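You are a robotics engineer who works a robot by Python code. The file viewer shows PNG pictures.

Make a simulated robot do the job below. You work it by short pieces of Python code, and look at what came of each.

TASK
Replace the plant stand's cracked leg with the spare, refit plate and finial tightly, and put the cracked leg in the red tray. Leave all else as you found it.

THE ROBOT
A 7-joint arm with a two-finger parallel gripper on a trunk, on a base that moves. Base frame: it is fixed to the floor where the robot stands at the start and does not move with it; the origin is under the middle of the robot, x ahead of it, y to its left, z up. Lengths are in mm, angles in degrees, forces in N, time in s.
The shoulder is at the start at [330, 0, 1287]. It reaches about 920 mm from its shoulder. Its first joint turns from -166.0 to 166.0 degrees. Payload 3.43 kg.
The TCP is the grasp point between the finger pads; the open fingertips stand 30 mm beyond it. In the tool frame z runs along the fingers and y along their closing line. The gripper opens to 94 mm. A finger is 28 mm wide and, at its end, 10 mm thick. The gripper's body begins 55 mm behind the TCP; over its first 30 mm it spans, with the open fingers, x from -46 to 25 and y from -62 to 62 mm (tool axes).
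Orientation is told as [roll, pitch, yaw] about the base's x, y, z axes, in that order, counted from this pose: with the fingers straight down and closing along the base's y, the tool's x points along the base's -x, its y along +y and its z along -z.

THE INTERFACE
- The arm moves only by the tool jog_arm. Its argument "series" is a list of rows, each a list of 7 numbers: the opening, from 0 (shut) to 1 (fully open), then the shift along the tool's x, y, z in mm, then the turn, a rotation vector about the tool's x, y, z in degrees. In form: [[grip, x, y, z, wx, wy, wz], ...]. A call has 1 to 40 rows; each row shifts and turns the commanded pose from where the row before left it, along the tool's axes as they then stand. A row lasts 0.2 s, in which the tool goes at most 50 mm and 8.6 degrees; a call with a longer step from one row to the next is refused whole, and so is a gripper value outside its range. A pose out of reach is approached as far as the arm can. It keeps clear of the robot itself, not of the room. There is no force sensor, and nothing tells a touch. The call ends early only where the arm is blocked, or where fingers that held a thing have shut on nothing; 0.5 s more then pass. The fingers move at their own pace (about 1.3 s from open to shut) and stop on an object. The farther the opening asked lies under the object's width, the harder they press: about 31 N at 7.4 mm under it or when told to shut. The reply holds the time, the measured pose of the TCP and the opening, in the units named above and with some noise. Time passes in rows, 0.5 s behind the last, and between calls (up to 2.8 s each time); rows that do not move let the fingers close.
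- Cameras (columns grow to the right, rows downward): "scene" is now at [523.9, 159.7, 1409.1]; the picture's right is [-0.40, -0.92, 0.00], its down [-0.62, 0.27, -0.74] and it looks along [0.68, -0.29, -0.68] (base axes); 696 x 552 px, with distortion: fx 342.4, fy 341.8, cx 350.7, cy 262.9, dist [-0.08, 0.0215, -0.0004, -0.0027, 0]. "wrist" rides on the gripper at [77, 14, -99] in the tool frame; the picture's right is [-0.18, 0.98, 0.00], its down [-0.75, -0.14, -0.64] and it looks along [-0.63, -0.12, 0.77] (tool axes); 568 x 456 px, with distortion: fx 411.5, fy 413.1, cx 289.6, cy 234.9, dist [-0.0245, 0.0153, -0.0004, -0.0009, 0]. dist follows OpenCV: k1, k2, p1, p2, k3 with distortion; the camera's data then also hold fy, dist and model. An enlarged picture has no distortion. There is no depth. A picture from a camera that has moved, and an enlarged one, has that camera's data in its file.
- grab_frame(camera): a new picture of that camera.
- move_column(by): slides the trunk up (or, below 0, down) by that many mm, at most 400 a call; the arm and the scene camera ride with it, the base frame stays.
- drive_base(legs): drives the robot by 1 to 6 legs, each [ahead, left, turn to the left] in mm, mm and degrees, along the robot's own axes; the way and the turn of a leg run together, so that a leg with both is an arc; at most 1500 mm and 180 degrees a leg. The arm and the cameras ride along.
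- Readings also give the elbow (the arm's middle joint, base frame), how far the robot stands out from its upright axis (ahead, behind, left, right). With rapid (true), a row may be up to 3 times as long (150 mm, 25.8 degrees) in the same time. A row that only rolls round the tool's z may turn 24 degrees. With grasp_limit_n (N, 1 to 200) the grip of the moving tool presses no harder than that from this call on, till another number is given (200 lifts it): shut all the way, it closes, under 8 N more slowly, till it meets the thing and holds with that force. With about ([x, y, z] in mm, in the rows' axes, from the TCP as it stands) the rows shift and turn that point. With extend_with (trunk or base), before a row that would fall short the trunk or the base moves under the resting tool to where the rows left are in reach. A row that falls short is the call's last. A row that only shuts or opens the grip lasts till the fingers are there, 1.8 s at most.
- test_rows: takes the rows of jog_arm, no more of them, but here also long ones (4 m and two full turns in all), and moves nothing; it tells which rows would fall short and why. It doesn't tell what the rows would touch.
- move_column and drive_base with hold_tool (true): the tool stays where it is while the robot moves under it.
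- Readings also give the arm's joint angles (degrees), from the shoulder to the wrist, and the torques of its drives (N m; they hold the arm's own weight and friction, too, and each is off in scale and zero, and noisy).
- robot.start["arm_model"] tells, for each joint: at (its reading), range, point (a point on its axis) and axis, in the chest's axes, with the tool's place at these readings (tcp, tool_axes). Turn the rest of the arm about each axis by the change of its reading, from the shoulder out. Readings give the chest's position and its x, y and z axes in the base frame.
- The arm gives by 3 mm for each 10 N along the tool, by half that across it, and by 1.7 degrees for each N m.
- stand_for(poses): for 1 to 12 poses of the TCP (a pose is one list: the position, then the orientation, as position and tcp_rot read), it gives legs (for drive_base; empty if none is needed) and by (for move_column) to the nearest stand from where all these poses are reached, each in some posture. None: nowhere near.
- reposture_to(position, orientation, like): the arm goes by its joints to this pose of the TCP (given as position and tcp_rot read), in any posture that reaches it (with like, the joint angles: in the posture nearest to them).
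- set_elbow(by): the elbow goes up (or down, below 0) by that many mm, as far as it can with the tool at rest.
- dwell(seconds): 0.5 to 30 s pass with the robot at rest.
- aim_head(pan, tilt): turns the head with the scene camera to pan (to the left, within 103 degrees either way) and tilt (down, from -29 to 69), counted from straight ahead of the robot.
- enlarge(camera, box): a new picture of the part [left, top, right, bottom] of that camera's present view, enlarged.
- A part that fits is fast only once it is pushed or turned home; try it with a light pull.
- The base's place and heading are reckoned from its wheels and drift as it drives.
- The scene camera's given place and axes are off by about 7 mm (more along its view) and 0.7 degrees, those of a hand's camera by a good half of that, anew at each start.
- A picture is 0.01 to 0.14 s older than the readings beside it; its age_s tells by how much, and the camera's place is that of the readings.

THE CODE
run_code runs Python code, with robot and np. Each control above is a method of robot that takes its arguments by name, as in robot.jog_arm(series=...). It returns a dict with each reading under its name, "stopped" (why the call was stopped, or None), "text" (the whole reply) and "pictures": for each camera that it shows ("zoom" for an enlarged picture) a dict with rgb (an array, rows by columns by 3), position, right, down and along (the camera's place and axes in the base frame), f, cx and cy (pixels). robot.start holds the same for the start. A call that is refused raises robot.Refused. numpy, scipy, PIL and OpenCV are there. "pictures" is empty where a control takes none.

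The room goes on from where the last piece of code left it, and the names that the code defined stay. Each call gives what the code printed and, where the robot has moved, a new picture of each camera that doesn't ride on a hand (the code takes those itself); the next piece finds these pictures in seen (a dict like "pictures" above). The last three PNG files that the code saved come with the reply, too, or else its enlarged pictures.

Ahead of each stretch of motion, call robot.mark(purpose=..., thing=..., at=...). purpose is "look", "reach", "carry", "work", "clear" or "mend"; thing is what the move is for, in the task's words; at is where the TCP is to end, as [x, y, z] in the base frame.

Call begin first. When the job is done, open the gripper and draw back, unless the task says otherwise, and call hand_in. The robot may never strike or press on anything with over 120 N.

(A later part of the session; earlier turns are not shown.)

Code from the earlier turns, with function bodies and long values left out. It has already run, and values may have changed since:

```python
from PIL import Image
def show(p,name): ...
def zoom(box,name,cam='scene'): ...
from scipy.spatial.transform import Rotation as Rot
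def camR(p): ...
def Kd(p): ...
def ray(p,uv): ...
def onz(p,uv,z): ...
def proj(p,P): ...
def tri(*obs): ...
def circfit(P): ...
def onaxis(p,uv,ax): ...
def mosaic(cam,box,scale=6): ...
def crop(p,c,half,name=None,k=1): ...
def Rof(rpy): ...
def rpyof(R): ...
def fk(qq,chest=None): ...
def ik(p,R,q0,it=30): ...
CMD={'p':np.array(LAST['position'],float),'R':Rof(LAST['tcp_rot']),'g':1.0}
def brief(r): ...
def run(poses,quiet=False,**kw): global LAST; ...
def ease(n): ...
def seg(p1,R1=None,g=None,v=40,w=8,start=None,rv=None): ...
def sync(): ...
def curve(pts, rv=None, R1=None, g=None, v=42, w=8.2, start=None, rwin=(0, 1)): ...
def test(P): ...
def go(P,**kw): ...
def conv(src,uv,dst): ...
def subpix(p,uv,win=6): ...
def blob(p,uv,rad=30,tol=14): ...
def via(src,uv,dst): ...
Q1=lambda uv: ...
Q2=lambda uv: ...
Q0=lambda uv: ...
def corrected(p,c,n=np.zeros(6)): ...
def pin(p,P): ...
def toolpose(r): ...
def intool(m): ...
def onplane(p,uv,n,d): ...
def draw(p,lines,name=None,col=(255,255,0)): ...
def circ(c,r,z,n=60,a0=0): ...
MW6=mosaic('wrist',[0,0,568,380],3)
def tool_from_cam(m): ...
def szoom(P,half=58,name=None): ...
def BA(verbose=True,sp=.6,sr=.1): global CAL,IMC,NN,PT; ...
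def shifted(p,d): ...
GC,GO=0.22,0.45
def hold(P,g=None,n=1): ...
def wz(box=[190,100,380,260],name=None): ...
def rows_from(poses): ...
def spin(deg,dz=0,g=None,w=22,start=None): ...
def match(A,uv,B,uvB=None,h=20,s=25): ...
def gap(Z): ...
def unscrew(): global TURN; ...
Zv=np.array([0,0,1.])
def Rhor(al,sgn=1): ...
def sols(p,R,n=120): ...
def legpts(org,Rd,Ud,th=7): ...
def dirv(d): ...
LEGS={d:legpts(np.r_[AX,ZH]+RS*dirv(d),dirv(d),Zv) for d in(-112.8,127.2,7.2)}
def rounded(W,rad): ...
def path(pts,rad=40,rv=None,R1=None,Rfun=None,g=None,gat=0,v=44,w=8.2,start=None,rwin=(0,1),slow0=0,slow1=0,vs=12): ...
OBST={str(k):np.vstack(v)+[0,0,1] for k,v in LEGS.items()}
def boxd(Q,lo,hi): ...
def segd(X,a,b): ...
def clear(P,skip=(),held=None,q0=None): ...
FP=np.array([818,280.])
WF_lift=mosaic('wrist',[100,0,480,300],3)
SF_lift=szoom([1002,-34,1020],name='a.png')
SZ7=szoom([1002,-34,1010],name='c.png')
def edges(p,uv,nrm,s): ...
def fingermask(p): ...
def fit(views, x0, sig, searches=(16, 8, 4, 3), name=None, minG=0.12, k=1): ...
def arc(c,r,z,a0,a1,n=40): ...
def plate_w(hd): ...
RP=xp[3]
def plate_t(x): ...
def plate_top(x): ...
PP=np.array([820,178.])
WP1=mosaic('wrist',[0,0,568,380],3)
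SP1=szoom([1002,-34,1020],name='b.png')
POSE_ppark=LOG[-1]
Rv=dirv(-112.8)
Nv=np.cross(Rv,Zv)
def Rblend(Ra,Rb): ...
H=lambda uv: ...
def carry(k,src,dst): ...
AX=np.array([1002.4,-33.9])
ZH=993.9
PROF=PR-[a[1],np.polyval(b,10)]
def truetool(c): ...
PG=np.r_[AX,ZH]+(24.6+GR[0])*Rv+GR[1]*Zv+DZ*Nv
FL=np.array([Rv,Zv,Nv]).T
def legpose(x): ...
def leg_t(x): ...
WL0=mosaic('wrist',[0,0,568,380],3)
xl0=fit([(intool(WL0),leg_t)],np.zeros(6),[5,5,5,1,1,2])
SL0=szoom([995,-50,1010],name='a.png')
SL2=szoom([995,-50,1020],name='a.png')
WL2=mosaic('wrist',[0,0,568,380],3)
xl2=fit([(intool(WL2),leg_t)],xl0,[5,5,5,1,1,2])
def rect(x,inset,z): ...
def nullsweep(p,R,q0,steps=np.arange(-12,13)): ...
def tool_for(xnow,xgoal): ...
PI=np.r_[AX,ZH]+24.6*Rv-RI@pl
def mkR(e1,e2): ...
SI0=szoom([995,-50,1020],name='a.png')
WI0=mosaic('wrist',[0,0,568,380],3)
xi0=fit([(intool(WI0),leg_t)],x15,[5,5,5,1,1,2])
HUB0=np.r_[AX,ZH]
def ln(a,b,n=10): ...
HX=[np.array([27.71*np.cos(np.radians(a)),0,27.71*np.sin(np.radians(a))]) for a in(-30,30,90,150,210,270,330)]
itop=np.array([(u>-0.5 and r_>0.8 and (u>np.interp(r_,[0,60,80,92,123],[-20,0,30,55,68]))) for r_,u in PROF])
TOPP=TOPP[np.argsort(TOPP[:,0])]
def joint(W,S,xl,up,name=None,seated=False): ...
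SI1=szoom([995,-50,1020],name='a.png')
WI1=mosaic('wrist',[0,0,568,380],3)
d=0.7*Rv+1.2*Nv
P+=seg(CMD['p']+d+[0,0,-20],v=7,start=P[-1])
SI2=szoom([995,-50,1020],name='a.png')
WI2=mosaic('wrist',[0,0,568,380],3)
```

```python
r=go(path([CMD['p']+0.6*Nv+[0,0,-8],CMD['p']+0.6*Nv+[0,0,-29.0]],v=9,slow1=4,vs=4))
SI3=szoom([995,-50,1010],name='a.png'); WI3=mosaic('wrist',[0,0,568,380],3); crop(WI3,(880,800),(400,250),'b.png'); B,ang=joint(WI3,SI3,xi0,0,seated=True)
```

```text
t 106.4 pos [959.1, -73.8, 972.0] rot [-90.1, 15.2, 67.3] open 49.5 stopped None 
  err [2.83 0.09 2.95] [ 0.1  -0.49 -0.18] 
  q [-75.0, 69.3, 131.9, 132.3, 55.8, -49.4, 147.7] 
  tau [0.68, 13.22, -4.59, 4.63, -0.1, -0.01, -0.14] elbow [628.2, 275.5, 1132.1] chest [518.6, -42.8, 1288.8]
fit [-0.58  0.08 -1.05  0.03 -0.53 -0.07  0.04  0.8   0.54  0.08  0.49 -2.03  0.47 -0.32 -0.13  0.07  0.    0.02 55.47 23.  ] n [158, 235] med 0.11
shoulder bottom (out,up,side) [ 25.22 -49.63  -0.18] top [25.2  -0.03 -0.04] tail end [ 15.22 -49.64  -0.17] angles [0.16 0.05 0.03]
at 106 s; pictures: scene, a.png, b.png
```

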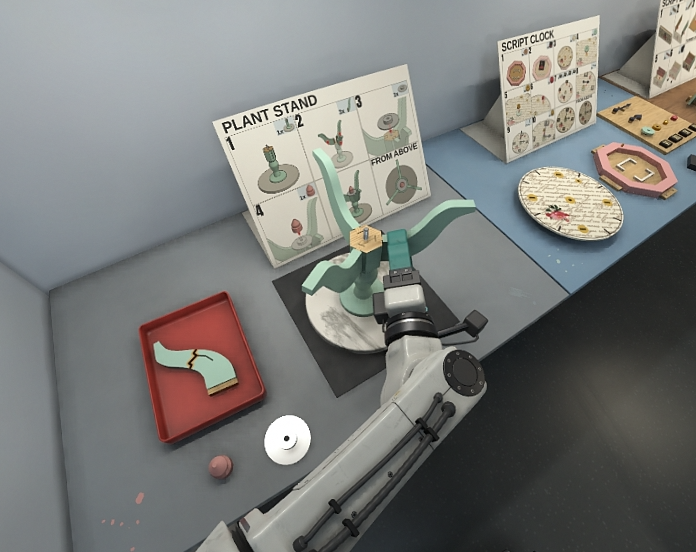

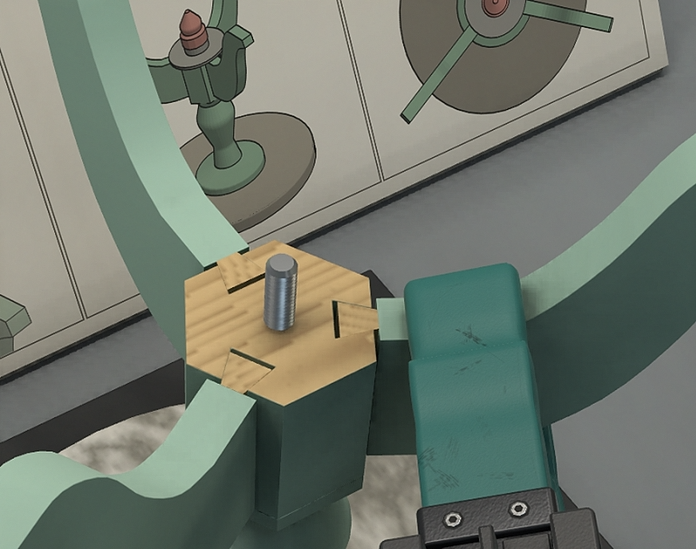

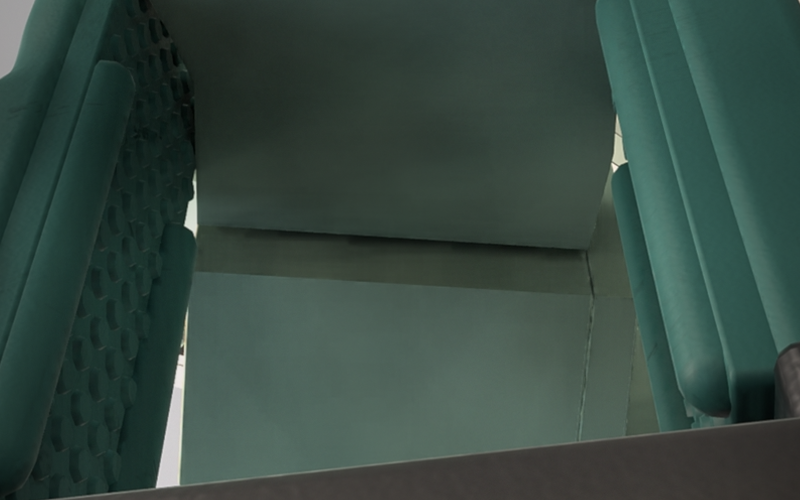

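```python
OBST['-112.8']=np.vstack(LEGS[-112.8])+[0,0,1]
P0=hold([],0.72)
PPc=POSE_ppark[1].copy()
P=path([CMD['p']+55*Nv+[0,0,1],PG+132*Nv+[0,0,-35],[806,110,890],np.r_[PP,878],np.r_[PP,862]],rad=[20,50,40,14],R1=Rof([0,0,-130]),rwin=(0.16,0.95),g=0.5,gat=0.3,start=P0[-1],slow0=15,vs=16)
t=test(P0+P); print(len(P),t); clear(P); assert 'every' in t
robot.mark(purpose='clear',thing='spare leg',at=list(PG+55*Nv))
go(P0); szoom([995,-50,1010],name='a.png')
robot.mark(purpose='reach',thing='plate',at=[820,178,835])
r=go(P)
MW16=mosaic('wrist',[100,0,470,290],3); x16=fit([(intool(MW16),plate_top)],[0,0,58],[9,9,9],searches=(20,10,5,3,2),name='b.png')
xref=fit([(intool(WP1),plate_top)],[0,0,31],[9,9,9],searches=(5,3,2))
SH2=mosaic('scene',[290,135,490,330],6); crop(SH2,pin(corrected(SH2,CAL['scene']),[1000,-42,995])[0],(170,140),'c.png',k=3);
```

```text
24 every row is in reach
clear<45: {('127.2', 'finger'): (39, 1), ('127.2', 'body'): (30, 0), ('hub', 'finger'): (4, 0), ('-112.8', 'finger'): (0, 0), ('127.2', 'cam'): (28, 18), ('plate', 'finger'): (16, 23), ('tray', 'finger'): (43, 23)} q end [-105.   41.   89.  109.  -42. -105.  133.] elbow [ 493.  201. 1008.]
t 107.4 pos [958.1, -73.4, 970.1] rot [-90.1, 15.7, 67.3] open 67.8 stopped None 
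  err [1.83 0.49 1.05] [-0.36 -0.3  -0.17] 
  q [-75.3, 69.2, 132.1, 132.3, 56.1, -49.2, 147.1] 
  tau [0.31, 13.15, -6.33, 5.63, 0.88, -0.37, -0.11] elbow [628.6, 276.8, 1132.4] chest [518.7, -42.8, 1288.7]
t 112.8 pos [821.7, 177.0, 863.1] rot [0.3, 0.0, -130.0] open 46.9 stopped None 
  err [ 1.7 -1.   1.1] [-0.19 -0.23 -0.  ] 
  q [-102.8, 48.2, 93.6, 108.0, -49.1, -99.0, 126.7] 
  tau [-0.28, 13.06, -6.53, 5.75, -0.98, 0.0, 0.0] elbow [491.7, 231.9, 1040.9] chest [518.7, -42.8, 1288.7]
fit [ 0.61  0.02 58.36] n [100] med 0.27
fit [-0.15 -0.47 31.51] n [87] med 0.34
at 113 s; pictures: scene, a.png, b.png, c.png
```

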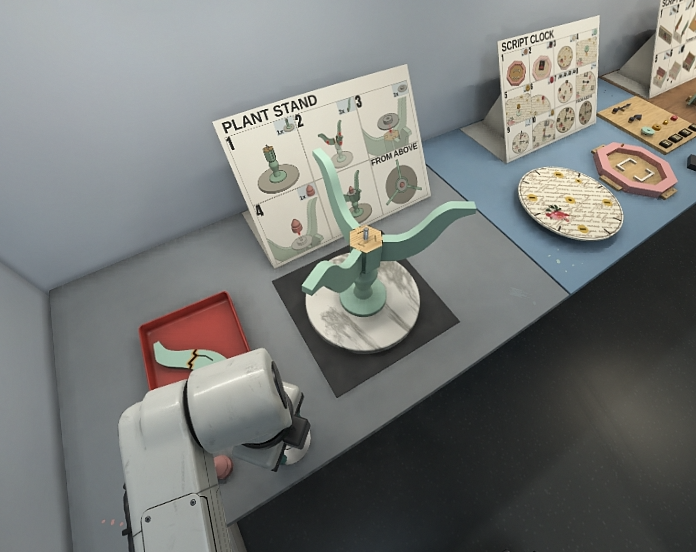

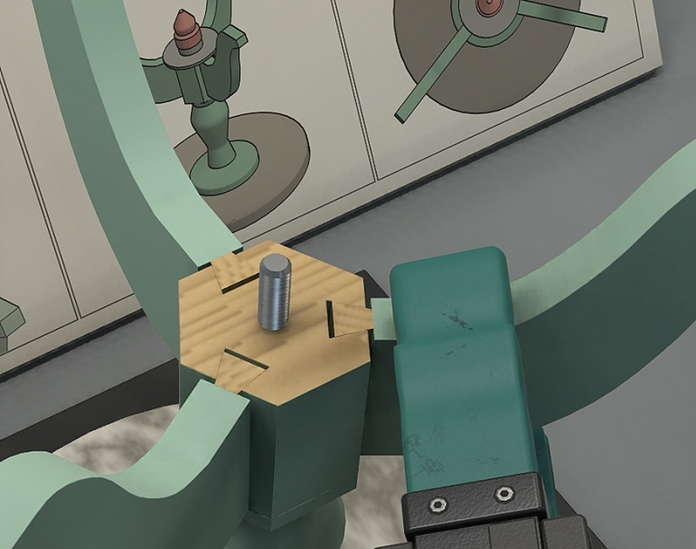

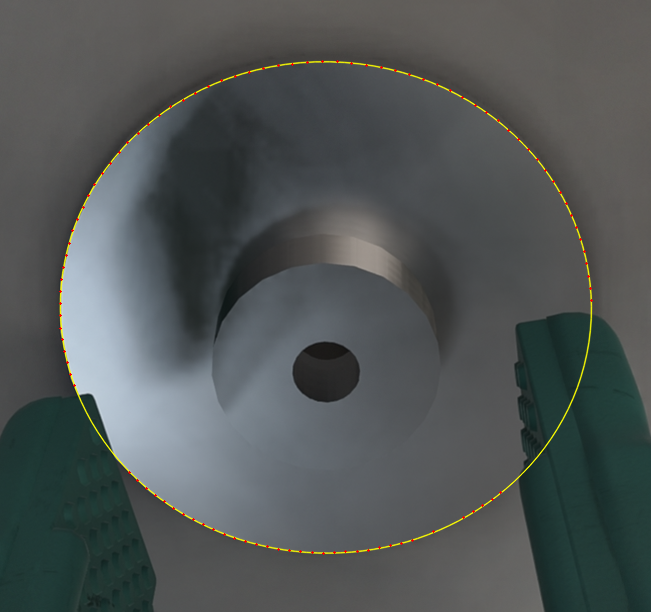

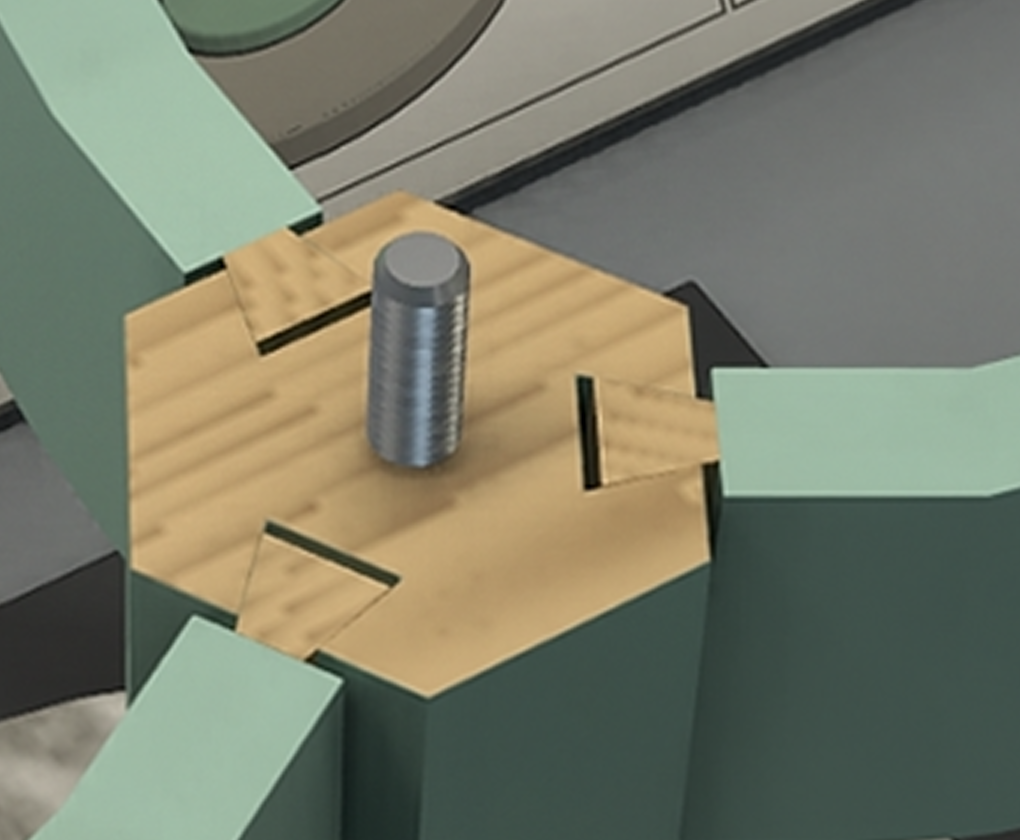

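```python
d=CMD['R']@(x16-xref-[0,0,0.7])
r=go(hold(path([CMD['p']+d],v=12,slow1=3,vs=7,g=0.42),0.2))
WP2=mosaic('wrist',[120,30,450,290],3); xp2=fit([(intool(WP2),plate_top)],xref,[9,9,9],searches=(10,5,3,2),name='a.png')
OBST.pop('plate',None)
PU=np.array([1001.0,-34.2,1057.5])
P=path([np.r_[CMD['p'][:2],1060],[850,143,1120],np.r_[PU[:2],1120],PU],rad=[60,40,40],R1=Rof([0,0,-55]),rwin=(0.15,0.93),slow0=6,slow1=6,vs=14)
print(len(P),test(P)); clear(P,held=circ([0,0],36,35))
```

```text
t 114.8 pos [823.3, 177.3, 836.9] rot [0.2, 0.0, -130.1] open 27.4 stopped None 
  err [ 2.43 -0.96  1.05] [-0.13 -0.15 -0.1 ] 
  q [-103.2, 47.0, 95.7, 105.0, -47.2, -95.9, 128.1] 
  tau [0.17, 13.41, -6.4, 5.88, -1.04, -0.06, -0.07] elbow [492.8, 227.5, 1032.2] chest [518.7, -42.7, 1288.7]
fit [-1.13 -0.46 32.32] n [80] med 0.23
17 every row is in reach
clear<45: {('tray', 'held'): (43, 1), ('127.2', 'finger'): (25, 10), ('127.2', 'held'): (20, 11), ('hub', 'finger'): (6, 16), ('hub', 'held'): (28, 16), ('127.2', 'fore'): (36, 16), ('7.2', 'finger'): (34, 16), ('7.2', 'held'): (29, 16), ('-112.8', 'finger'): (34, 16), ('-112.8', 'held'): (29, 16)} q end [ -44.   59.   58.   96.  -57. -121.   21.] elbow [ 778.  159. 1113.]
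at 115 s; pictures: scene, a.png
```

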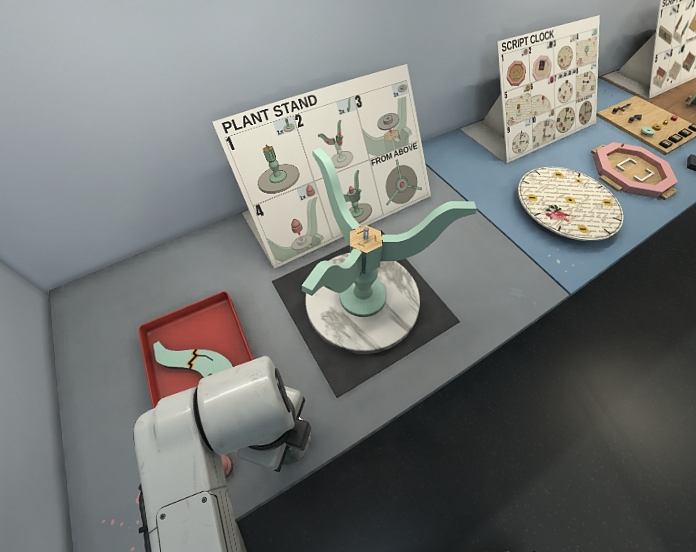

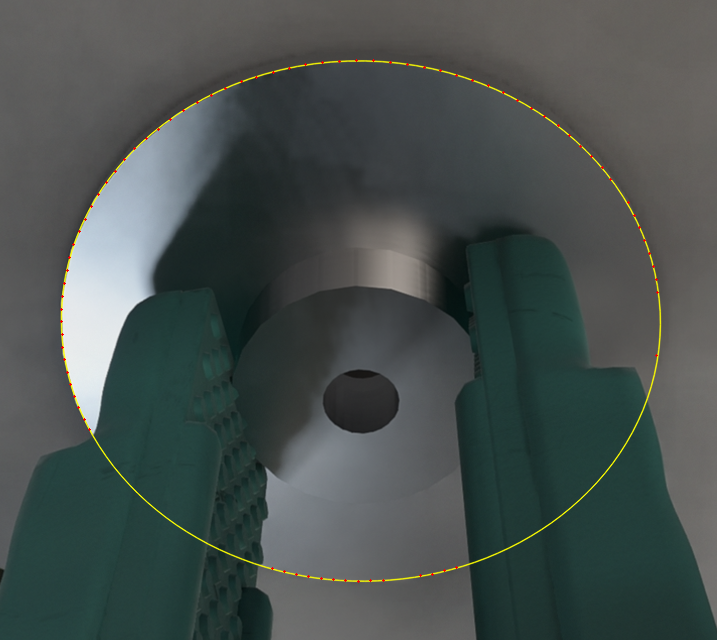

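```python
PU=np.array([1000.6,-33.4,1055.5])
P=path([np.r_[CMD['p'][:2],1060],[850,143,1123],np.r_[PU[:2],1123],PU],rad=[60,40,40],R1=Rof([0,0,-55]),rwin=(0.15,0.93),slow0=6,slow1=8,vs=10)
robot.mark(purpose='carry',thing='plate',at=[1002,-33,1029])
r=go(P)
WP3=mosaic('wrist',[0,0,568,380],3); show(WP3,'a.png'); SP3=szoom([1002,-34,1020],name='b.png')
F2=np.array([dirv(127.2),Zv,np.cross(dirv(127.2),Zv)]).T
def jointP(W,S,xl,name=None):
    Tw=intool(W); Sc=corrected(S,CAL['scene']); p0,R0_=truetool(corrected(W,CAL['wrist']))
    def tp(x): return p0+x[:3],Rot.from_rotvec(x[3:6],degrees=True).as_matrix()@R0_
    def plt(x,L): return x[6:9]+L@Rot.from_rotvec([x[9],x[10],0],degrees=True).as_matrix().T
    PL=[arc([0,0],RP,0,0,360,130),arc([0,0],4.5,-10,0,360,20)]
    def mw(x):
        p,R=tp(x); Hs=[ln([24,-12,n],[24,-50,n],14) for n in(-13.86,13.86)]+[ln([24,-55.5,s*13.5],[24,-55.5,s*7],6) for s in(1,)]
        return [plt(x,L) for L in PL]+[(HUB0+L@F2.T-p)@R for L in Hs]
    def ms(x):
        p,R=tp(x); Hs=[ln(HX[1],HX[2],16),ln(HX[2],HX[2]+[0,-45,0]),ln(HX[1],HX[1]+[0,-45,0]),ln(HX[2],HX[2]*.75+HX[3]*.25,5),ln(HX[3],HX[3]*.8+HX[2]*.2,5),ln(HX[3],HX[3]*.75+HX[4]*.25,5)]
        Rn=Rot.from_rotvec(x[14:17],degrees=True).as_matrix()
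        return [(X-HUB0)@Rn.T+HUB0+x[11:14] for X in [HUB0+L@FL.T for L in Hs]+[p+plt(x,L)@R.T for L in [arc([0,0],RP,0,35,295,90),arc([0,0],RP,3,-95,35,50),PL[1]]]]
    x=fit([(Tw,mw),(Sc,ms)],np.r_[np.zeros(6),xl,0,0,np.zeros(6)],[1.5]*3+[.15]*3+[1,1,1,.5,.5]+[1.5]*3+[.15]*3,searches=(10,6,4,3,2),name=name)
    p,R=tp(x); c=p+R@plt(x,np.array([[0,0,3.]]))[0]-HUB0; print('plate underside centre rel. hub top',c); return c
jointP(WP1,SP1,xref); c=jointP(WP3,SP3,xp2,'c.png')
```

```text
t 118.9 pos [1003.4, -32.6, 1056.8] rot [0.2, 0.1, -55.0] open 27.4 stopped None 
  err [2.8 0.8 1.3] [ 0.2  -0.11 -0.  ] 
  q [-50.0, 81.8, 85.5, 94.3, -82.0, -95.1, 11.1] 
  tau [-0.29, 21.4, -9.62, 1.0, -1.11, -0.06, -0.02] elbow [787.8, 213.2, 1235.9] chest [518.4, -42.9, 1287.2]
fit [-0.39 -0.21  0.27 -0.06 -0.    0.01 -0.15 -0.46 31.53  0.2   0.09  1.4  -0.68 -1.47 -0.21  0.01  0.03] n [129, 160] med 0.2
plate underside centre rel. hub top [-0.32 -0.15 31.2 ]
fit [-0.15  0.55  0.93 -0.01 -0.06 -0.02 -1.14 -0.47 32.42  0.11 -0.04  1.27 -0.55 -1.29 -0.22  0.01  0.02] n [128, 156] med 0.19
plate underside centre rel. hub top [ 0.38 -0.93 27.55]
at 119 s; pictures: scene, a.png, b.png, c.png
```

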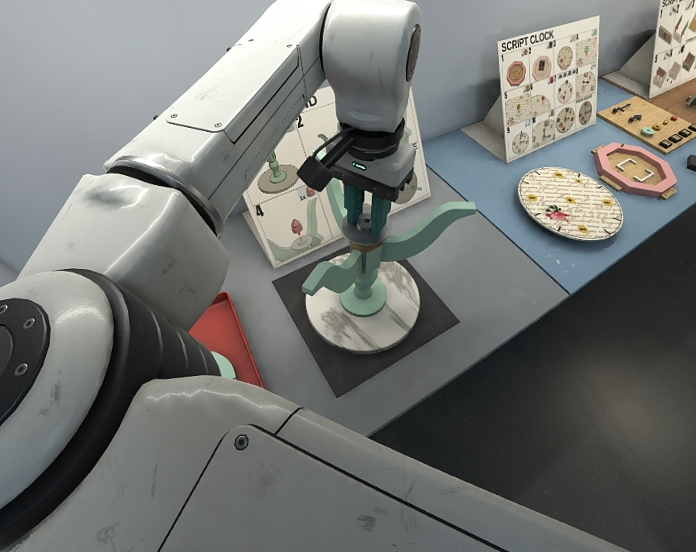

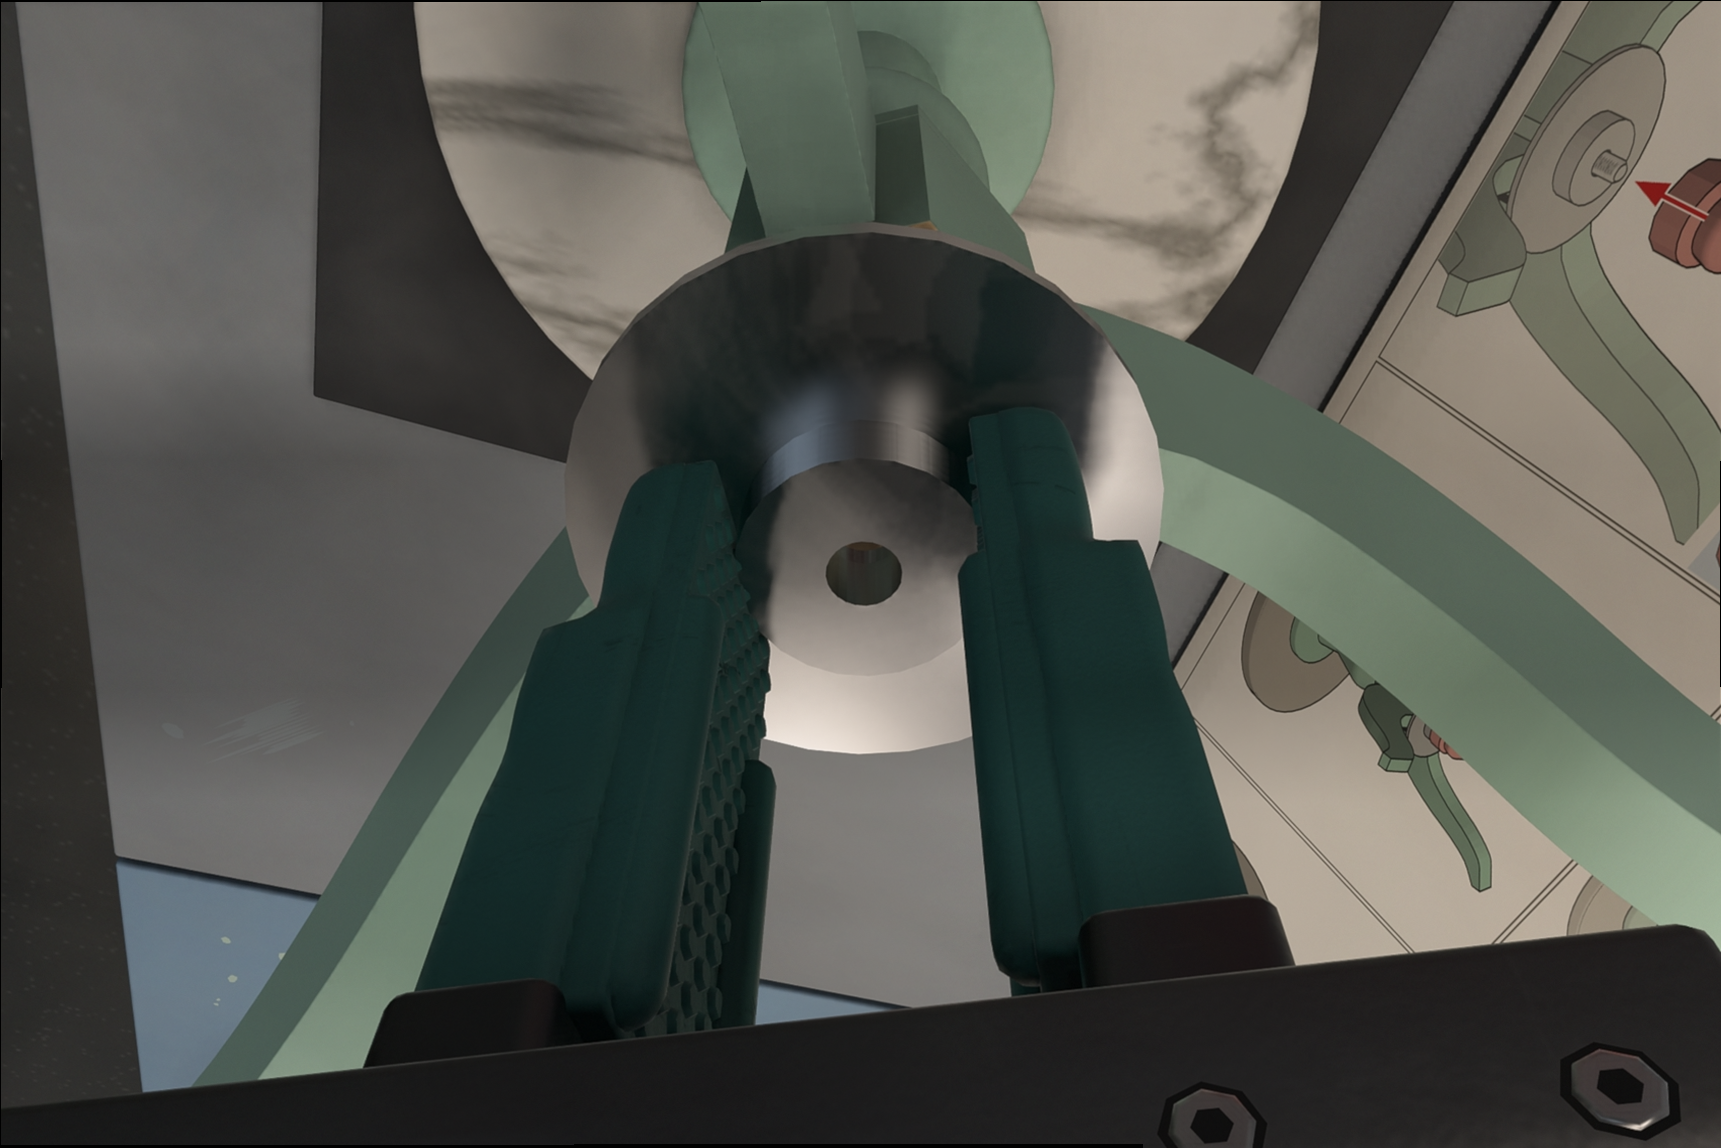

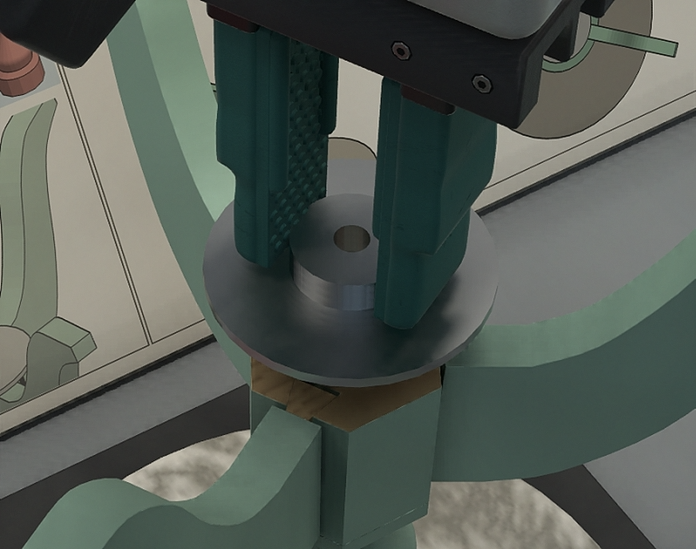

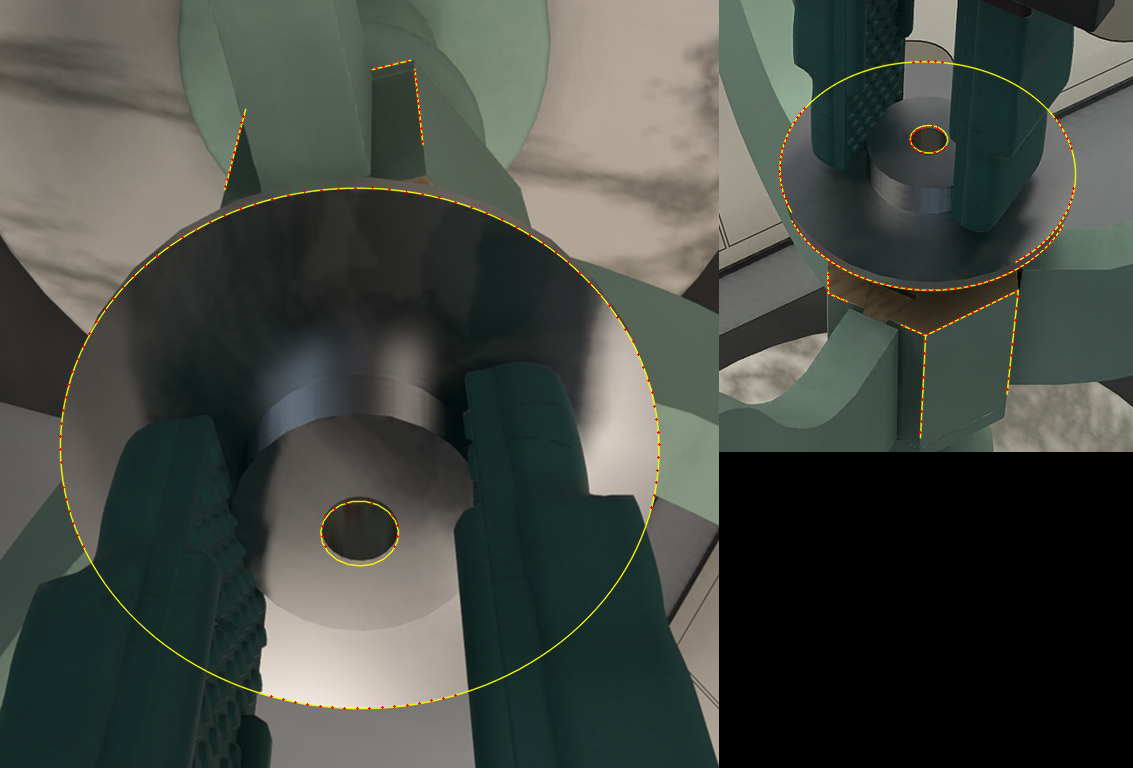

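```python
d=np.r_[-c[:2],0]
P=[(CMD['p']+d+[0,0,-2],CMD['R'],CMD['g'])]; P+=seg(CMD['p']+d+[0,0,-10],v=4,start=P[-1])
r=go(P)
WP4=mosaic('wrist',[120,0,450,290],3); SP4=szoom([1002,-34,1020],name='a.png'); c=jointP(WP4,SP4,xp2)
assert c[2]<19.5
r=go(path([CMD['p']+[-c[0]*0.7,-c[1]*0.7,-c[2]-0.5]],v=7,slow1=2,vs=4))
WP5=mosaic('wrist',[120,0,450,290],3); SP5=szoom([1002,-34,1020],name='b.png'); c=jointP(WP5,SP5,xp2); show(WP5,'c.png')
```

```text
t 119.8 pos [1001.0, -33.1, 1046.9] rot [0.0, 0.2, -55.0] open 27.4 stopped None 
  err [ 0.78 -0.63  1.4 ] [ 0.16  0.11 -0.  ] 
  q [-50.2, 81.0, 86.2, 94.3, -81.1, -94.5, 11.3] 
  tau [-0.25, 21.18, -9.46, 1.2, -1.08, -0.03, -0.02] elbow [782.8, 215.1, 1235.0] chest [518.4, -42.9, 1287.2]
fit [-0.34  0.67 -0.65 -0.12  0.03  0.06 -1.15 -0.46 32.43  0.16 -0.05  1.15 -0.55 -1.04 -0.07  0.05  0.04] n [127, 147] med 0.24
plate underside centre rel. hub top [-0.26  0.09 17.77]
t 121.1 pos [999.8, -32.7, 1029.3] rot [0.2, 0.0, -55.0] open 27.4 stopped None 
  err [-0.6  -0.17  2.07] [ 0.11 -0.16 -0.  ] 
  q [-50.4, 79.4, 87.3, 94.2, -79.3, -93.4, 11.6] 
  tau [0.46, 20.35, -8.3, 1.6, -1.21, -0.45, -0.08] elbow [780.3, 211.9, 1223.4] chest [518.3, -42.9, 1287.3]
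fit [ 1.12 -0.1  -1.57 -0.21 -0.04  0.02 -1.1  -0.44 32.31  0.07  0.04  1.02 -0.33  0.44 -0.05  0.03  0.4 ] n [109, 129] med 0.23
plate underside centre rel. hub top [-0.17  0.01 -1.64]
at 121 s; pictures: scene, a.png, b.png, c.png
```

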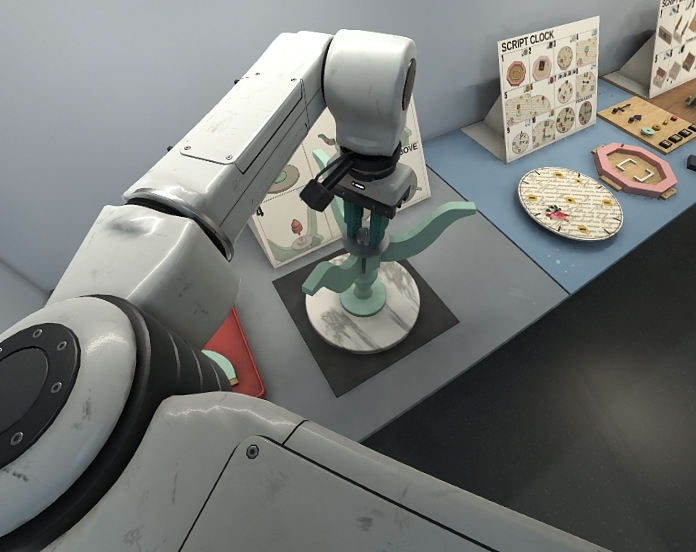

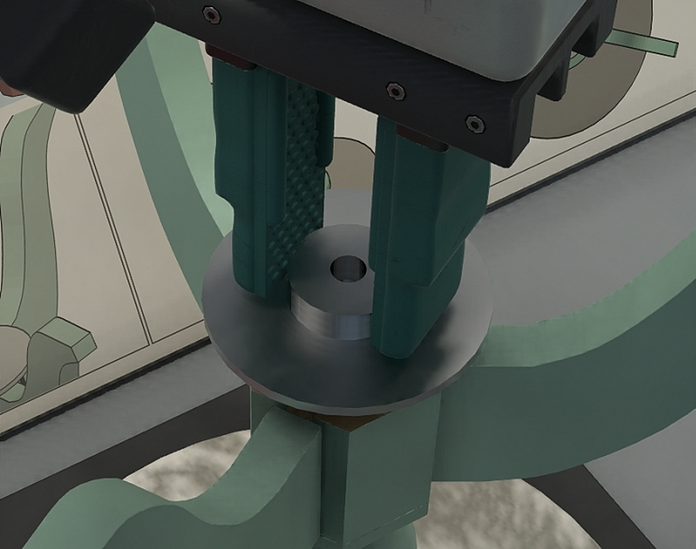

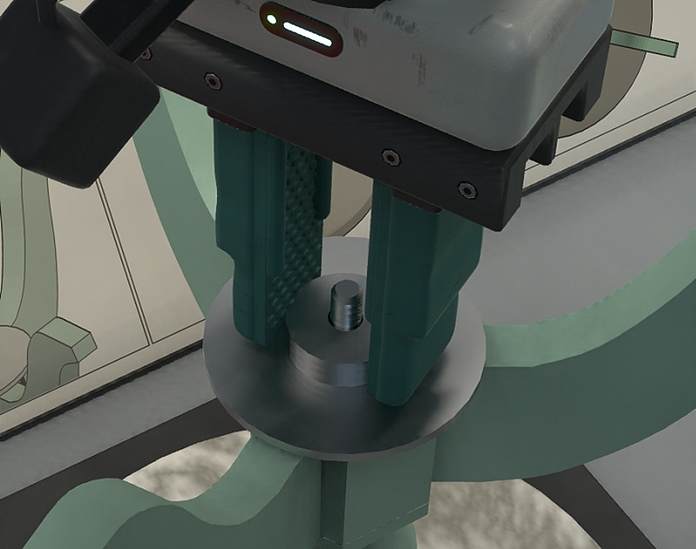

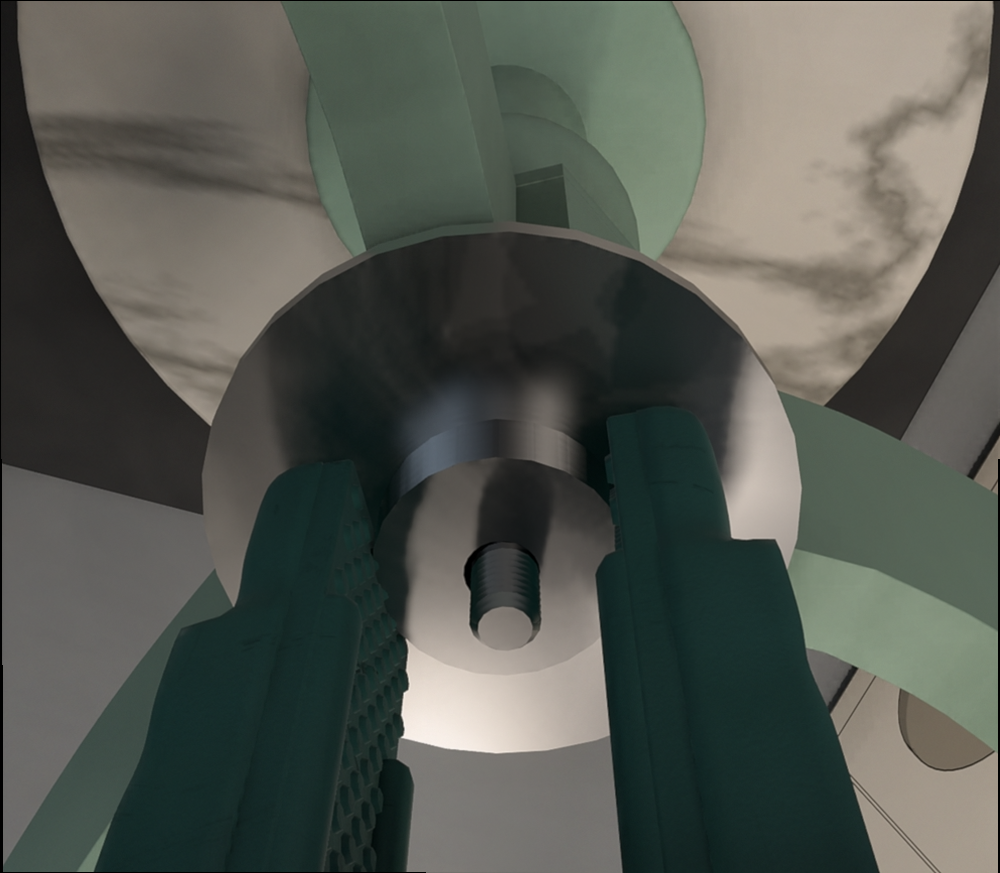

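```python
P0=hold([],0.45)
P=path([np.r_[CMD['p'][:2],1118],[880,140,1118],np.r_[FP+[1,0],1010],np.r_[FP+[1,0],872]],rad=[40,70,80],R1=Rof([0,0,36]),rwin=(0.1,0.92),slow0=10,vs=16,g=0.56,gat=0.2,start=P0[-1])
t=test(P0+P); print(len(P),t); clear(P); assert 'every' in t
robot.mark(purpose='clear',thing='plate',at=[1000,-33,1100])
go(P0)
robot.mark(purpose='reach',thing='finial',at=[820,280,833])
r=go(P)
def fin_local(d): # tip at origin, z down; d: collar top, collar bottom, radius, facet angle
    a=np.radians(d[3]+np.arange(-60,91,30)); V=np.c_[d[2]*np.cos(a),d[2]*np.sin(a),np.full(len(a),d[1])]
    return [arc([0,0],3.05,0,0,360,20),arc([0,0],d[2],d[0],-65,85,40)]+[ln(V[i],V[i+1],8) for i in range(len(V)-1)]
def fin_t(x): return [x[:3]+L for L in fin_local(x[3:7])]
xf6=fit([(intool(MW6),fin_t)],[-0.8,-1.7,-3.7,25,39.5,16.1,0],[3,3,.3,2,2,1,3],searches=(8,4,3,2))
MW17=mosaic('wrist',[120,20,450,290],3); xf=fit([(intool(MW17),fin_t)],np.r_[0,0,31,xf6[3:]],[5,5,3,.01,.01,.01,4],searches=(20,10,5,3,2),name='a.png')
SZ10=szoom([1002,-34,1010]); Image.fromarray(np.hstack([SZ7['rgb'][:540],SZ10['rgb'][:540]])).save('b.png')
```

```text
17 every row is in reach
clear<45: {('127.2', 'finger'): (13, 0), ('7.2', 'finger'): (9, 0), ('7.2', 'body'): (40, 0), ('hub', 'finger'): (0, 0), ('-112.8', 'finger'): (9, 0), ('-112.8', 'body'): (38, 0), ('tray', 'finger'): (38, 16), ('finial', 'finger'): (0, 16)} q end [-101.   63.   97.   94.  -63.  -86.  -32.] elbow [ 490.  287. 1116.]
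t 121.9 pos [1000.8, -32.0, 1026.5] rot [0.2, 0.0, -55.0] open 42.4 stopped None 
  err [ 0.4   0.53 -0.73] [ 0.11 -0.16 -0.  ] 
  q [-50.3, 79.3, 87.4, 94.1, -79.2, -93.3, 11.7] 
  tau [0.06, 20.79, -9.32, 1.53, -1.04, -0.08, -0.06] elbow [778.7, 212.8, 1220.0] chest [518.3, -42.9, 1287.2]
t 125.7 pos [820.6, 280.4, 873.1] rot [0.2, -0.2, 35.8] open 52.0 stopped None 
  err [1.6 0.4 1.1] [ 0.28 -0.04 -0.2 ] 
  q [-100.8, 64.8, 97.9, 94.1, -64.0, -84.5, -32.5] 
  tau [0.25, 17.94, -7.99, 3.64, -0.99, -0.03, -0.1] elbow [495.1, 292.1, 1125.1] chest [518.2, -42.8, 1287.0]
fit [-0.72 -1.77 -3.74 27.1  40.22 16.04 13.72] n [93] med 0.2
fit [-1.45 -1.74 31.59 27.1  40.22 16.04 12.88] n [91] med 0.2
at 126 s; pictures: scene, a.png, b.png
```

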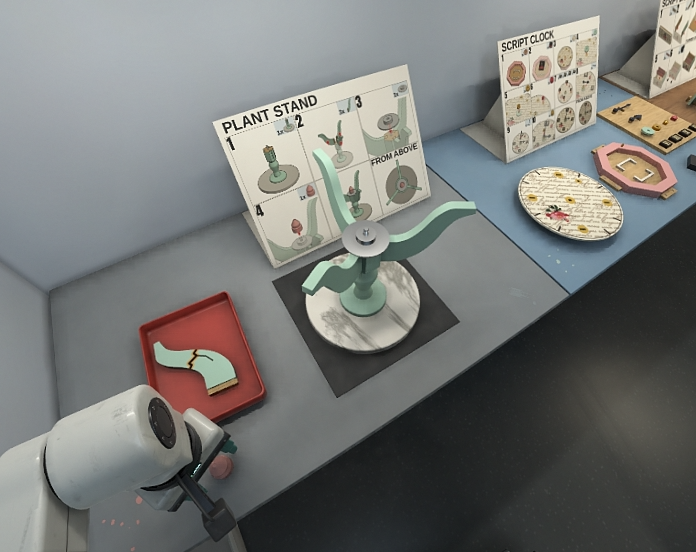

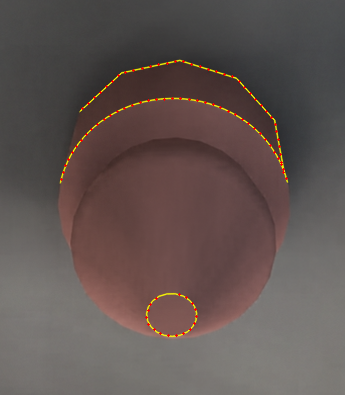

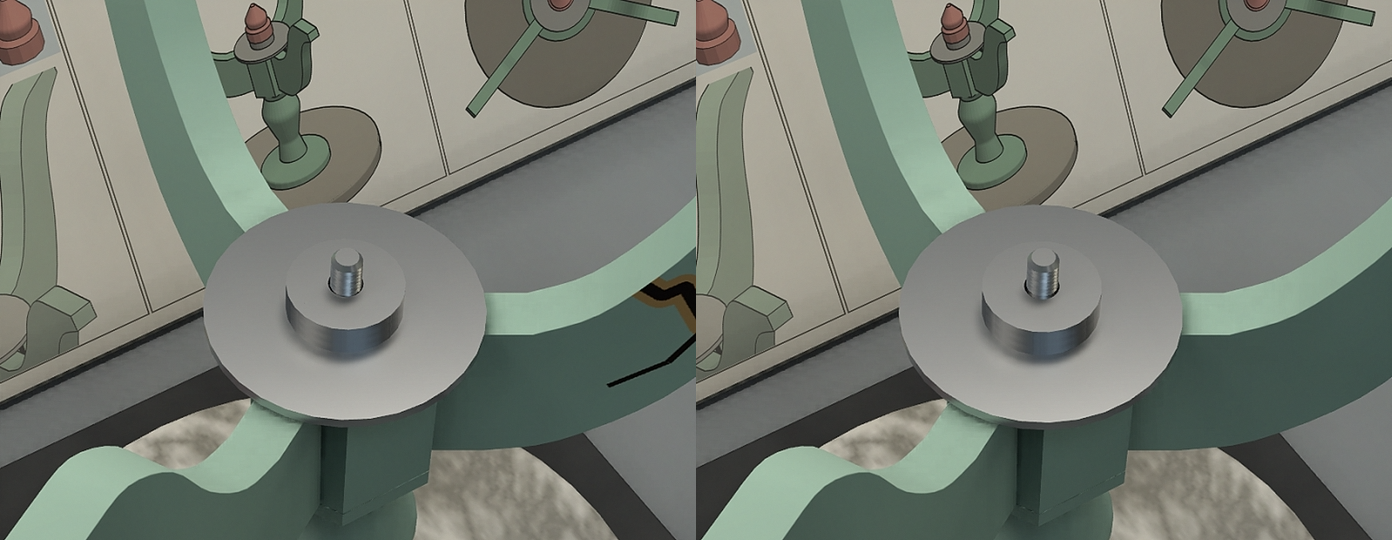

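```python
d=CMD['R']@np.array([xf[0],xf[1]+0.45,xf[2]+xf[4]-31.3])
r=go(hold(path([CMD['p']+[d[0],d[1],d[2]*0.5],CMD['p']+d],rv=[0,0,15-xf[6]],g=0.45,v=16,slow1=3,vs=7),GC))
MW18=mosaic('wrist',[120,20,450,290],3); xf2=fit([(intool(MW18),fin_t)],np.r_[0,-0.45,-9,xf6[3:6],15],[5,5,3,.01,.01,.01,4],searches=(12,8,5,3,2),name='a.png')
xfl=fit([(intool(WF_lift),fin_t)],np.r_[0,-0.45,-9,xf6[3:6],15],[5,5,3,.01,.01,.01,4],searches=(12,8,5,3,2))
OBST.pop('finial',None)
```

```text
t 127.7 pos [822.1, 280.2, 832.0] rot [-0.2, -0.1, 37.8] open 31.2 stopped None 
  err [1.17 0.39 0.51] [-0.1  -0.2  -0.32] 
  q [-100.4, 61.2, 99.5, 89.8, -61.0, -81.4, -32.1] 
  tau [0.15, 18.05, -7.94, 4.06, -1.1, -0.14, -0.07] elbow [496.9, 282.4, 1102.9] chest [518.2, -42.8, 1286.9]
fit [-0.61 -0.41 -9.15 27.09 40.22 16.04 14.8 ] n [82] med 0.24
fit [-1.07 -0.4  -8.96 27.1  40.22 16.04 12.37] n [81] med 0.15
at 128 s; pictures: scene, a.png
```

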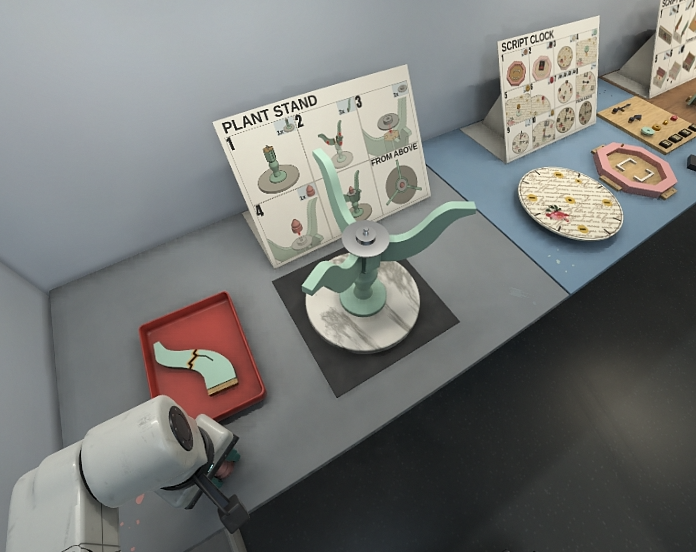

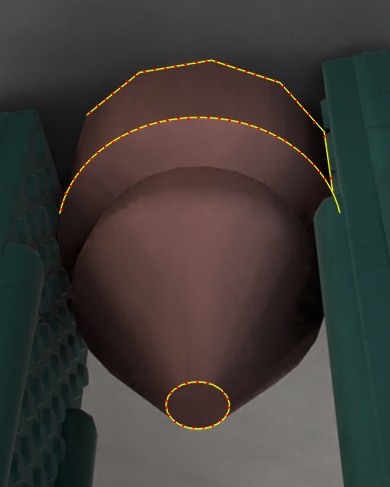

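```python
Sc=corrected(SZ10,CAL['scene'])
HSL=[HUB0+L@FL.T for L in [ln(HX[2]+[0,-18,0],HX[2]+[0,-45,0]),ln(HX[1]+[0,-18,0],HX[1]+[0,-45,0]),ln(HX[1]+[0,-55.5,0],HX[2]+[0,-55.5,0])]]
def plateS(c): return [arc(c,RP,ZH+3,153+70,153+290,70),arc(c,RP,ZH,153-60,153+60,40)]
xo=fit([(Sc,lambda x:[L+x[:3] for L in HSL+[circ(AX,3,ZH+22,20)]+plateS(AX+x[3:5])])],np.zeros(5),[2,2,2,1,1],searches=(6,3,2)); PO=x_=xo[3:5]
FU=np.array([1001.0,-34.9,1051.0])
P=path([np.r_[CMD['p'][:2],1010],[880,140,1118],np.r_[FU[:2],1118],FU],rad=[80,70,40],R1=Rof([0,0,111.6]),rwin=(0.1,0.92),slow0=6,slow1=8,vs=11); clear(P)
robot.mark(purpose='carry',thing='finial',at=[1002,-34,1042])
r=go(P)
def jointF(W,S,xl,name=None):
    Tw=intool(W); Sc=corrected(S,CAL['scene']); p0,R0_=truetool(corrected(W,CAL['wrist'])); hd=np.degrees(np.arctan2(R0_[1,0],R0_[0,0]))-10
    def tp(x): return p0+x[:3],Rot.from_rotvec(x[3:6],degrees=True).as_matrix()@R0_
    def fl(x,L): return x[6:9]+L@Rot.from_rotvec([x[9],x[10],0],degrees=True).as_matrix().T
    def mw(x):
        p,R=tp(x); return [fl(x,L) for L in fin_local(xl[3:7])]+[(L-p)@R for L in [arc(AX+PO,RP,ZH+3,hd+70,hd+140,30),arc(AX+PO,RP,ZH+3,hd-140,hd-70,30),arc(AX+PO,RP,ZH,hd-50,hd+50,40),arc(AX+PO,RP,ZH+3,hd-40,hd+40,30)]]
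    v=R0_.T@dirv(153); a0=np.degrees(np.arctan2(v[1],v[0]))
    def ms(x):
        p,R=tp(x); Ls=[arc([0,0],3.05,0,0,360,16),arc([0,0],xl[5],xl[3],a0-70,a0+70,30),arc([0,0],xl[5]-0.35,xl[4],a0-70,a0+70,30)]+[ln([(xl[5]-.1)*np.cos(t),(xl[5]-.1)*np.sin(t),xl[3]],[(xl[5]-.1)*np.cos(t),(xl[5]-.1)*np.sin(t),xl[4]],6) for t in np.radians([a0-88,a0+88])]
        return [X+x[11:14] for X in HSL+[arc(AX+PO,RP,ZH+3,153+70,153+120,20),arc(AX+PO,RP,ZH+3,153-130,153-70,20),plateS(AX+PO)[1]]+[p+fl(x,L)@R.T for L in Ls]]
    x=fit([(Tw,mw),(Sc,ms)],np.r_[np.zeros(6),xl[:3],0,0,np.zeros(3)],[1.5]*3+[.15]*3+[.5,.5,.5,.5,.5]+[1.5]*3,searches=(8,5,3,2),name=name)
    p,R=tp(x); c=p+R@fl(x,np.array([[0,0,xl[4]]]))[0]-HUB0-[0,0,12]; print('finial underside centre rel. boss top',c); return c
jointF(WF_lift,SF_lift,xfl)
WF1=mosaic('wrist',[120,0,450,290],3); SF1=szoom([1002,-34,1020],name='b.png'); c=jointF(WF1,SF1,xf2,'a.png')
```

```text
fit [ 0.97 -0.57 -0.56 -0.47  0.45] n [152] med 0.16
clear<45: {('tray', 'finger'): (40, 0), ('127.2', 'finger'): (23, 12), ('hub', 'finger'): (0, 18), ('7.2', 'finger'): (28, 18), ('-112.8', 'finger'): (28, 18)} q end [ -49.   73.   77.   95.  -74. -104. -154.] elbow [ 781.  202. 1188.]
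t 131.8 pos [1001.3, -36.2, 1051.2] rot [-0.1, 0.0, 111.6] open 31.1 stopped None 
  err [ 0.3 -1.3  0.2] [ 0.04 -0.09 -0.  ] 
  q [-49.7, 80.5, 84.6, 94.3, -80.9, -96.1, -155.4] 
  tau [0.46, 21.25, -9.28, 1.15, -1.03, -0.03, -0.03] elbow [783.4, 211.0, 1226.2] chest [517.5, -43.7, 1286.4]
fit [ 0.81  0.7  -0.36 -0.01 -0.01  0.   -0.98 -0.35 -9.05  0.1  -0.09  1.64 -0.91 -0.86] n [189, 137] med 0.18
finial underside centre rel. boss top [ 0.23  1.95 34.57]
fit [-0.43 -0.24  0.36 -0.08  0.05 -0.   -0.99 -0.53 -8.79 -0.2   0.36  0.86 -0.52 -0.66] n [177, 137] med 0.21
finial underside centre rel. boss top [-0.86 -1.5  15.06]
at 132 s; pictures: scene, b.png, a.png
```

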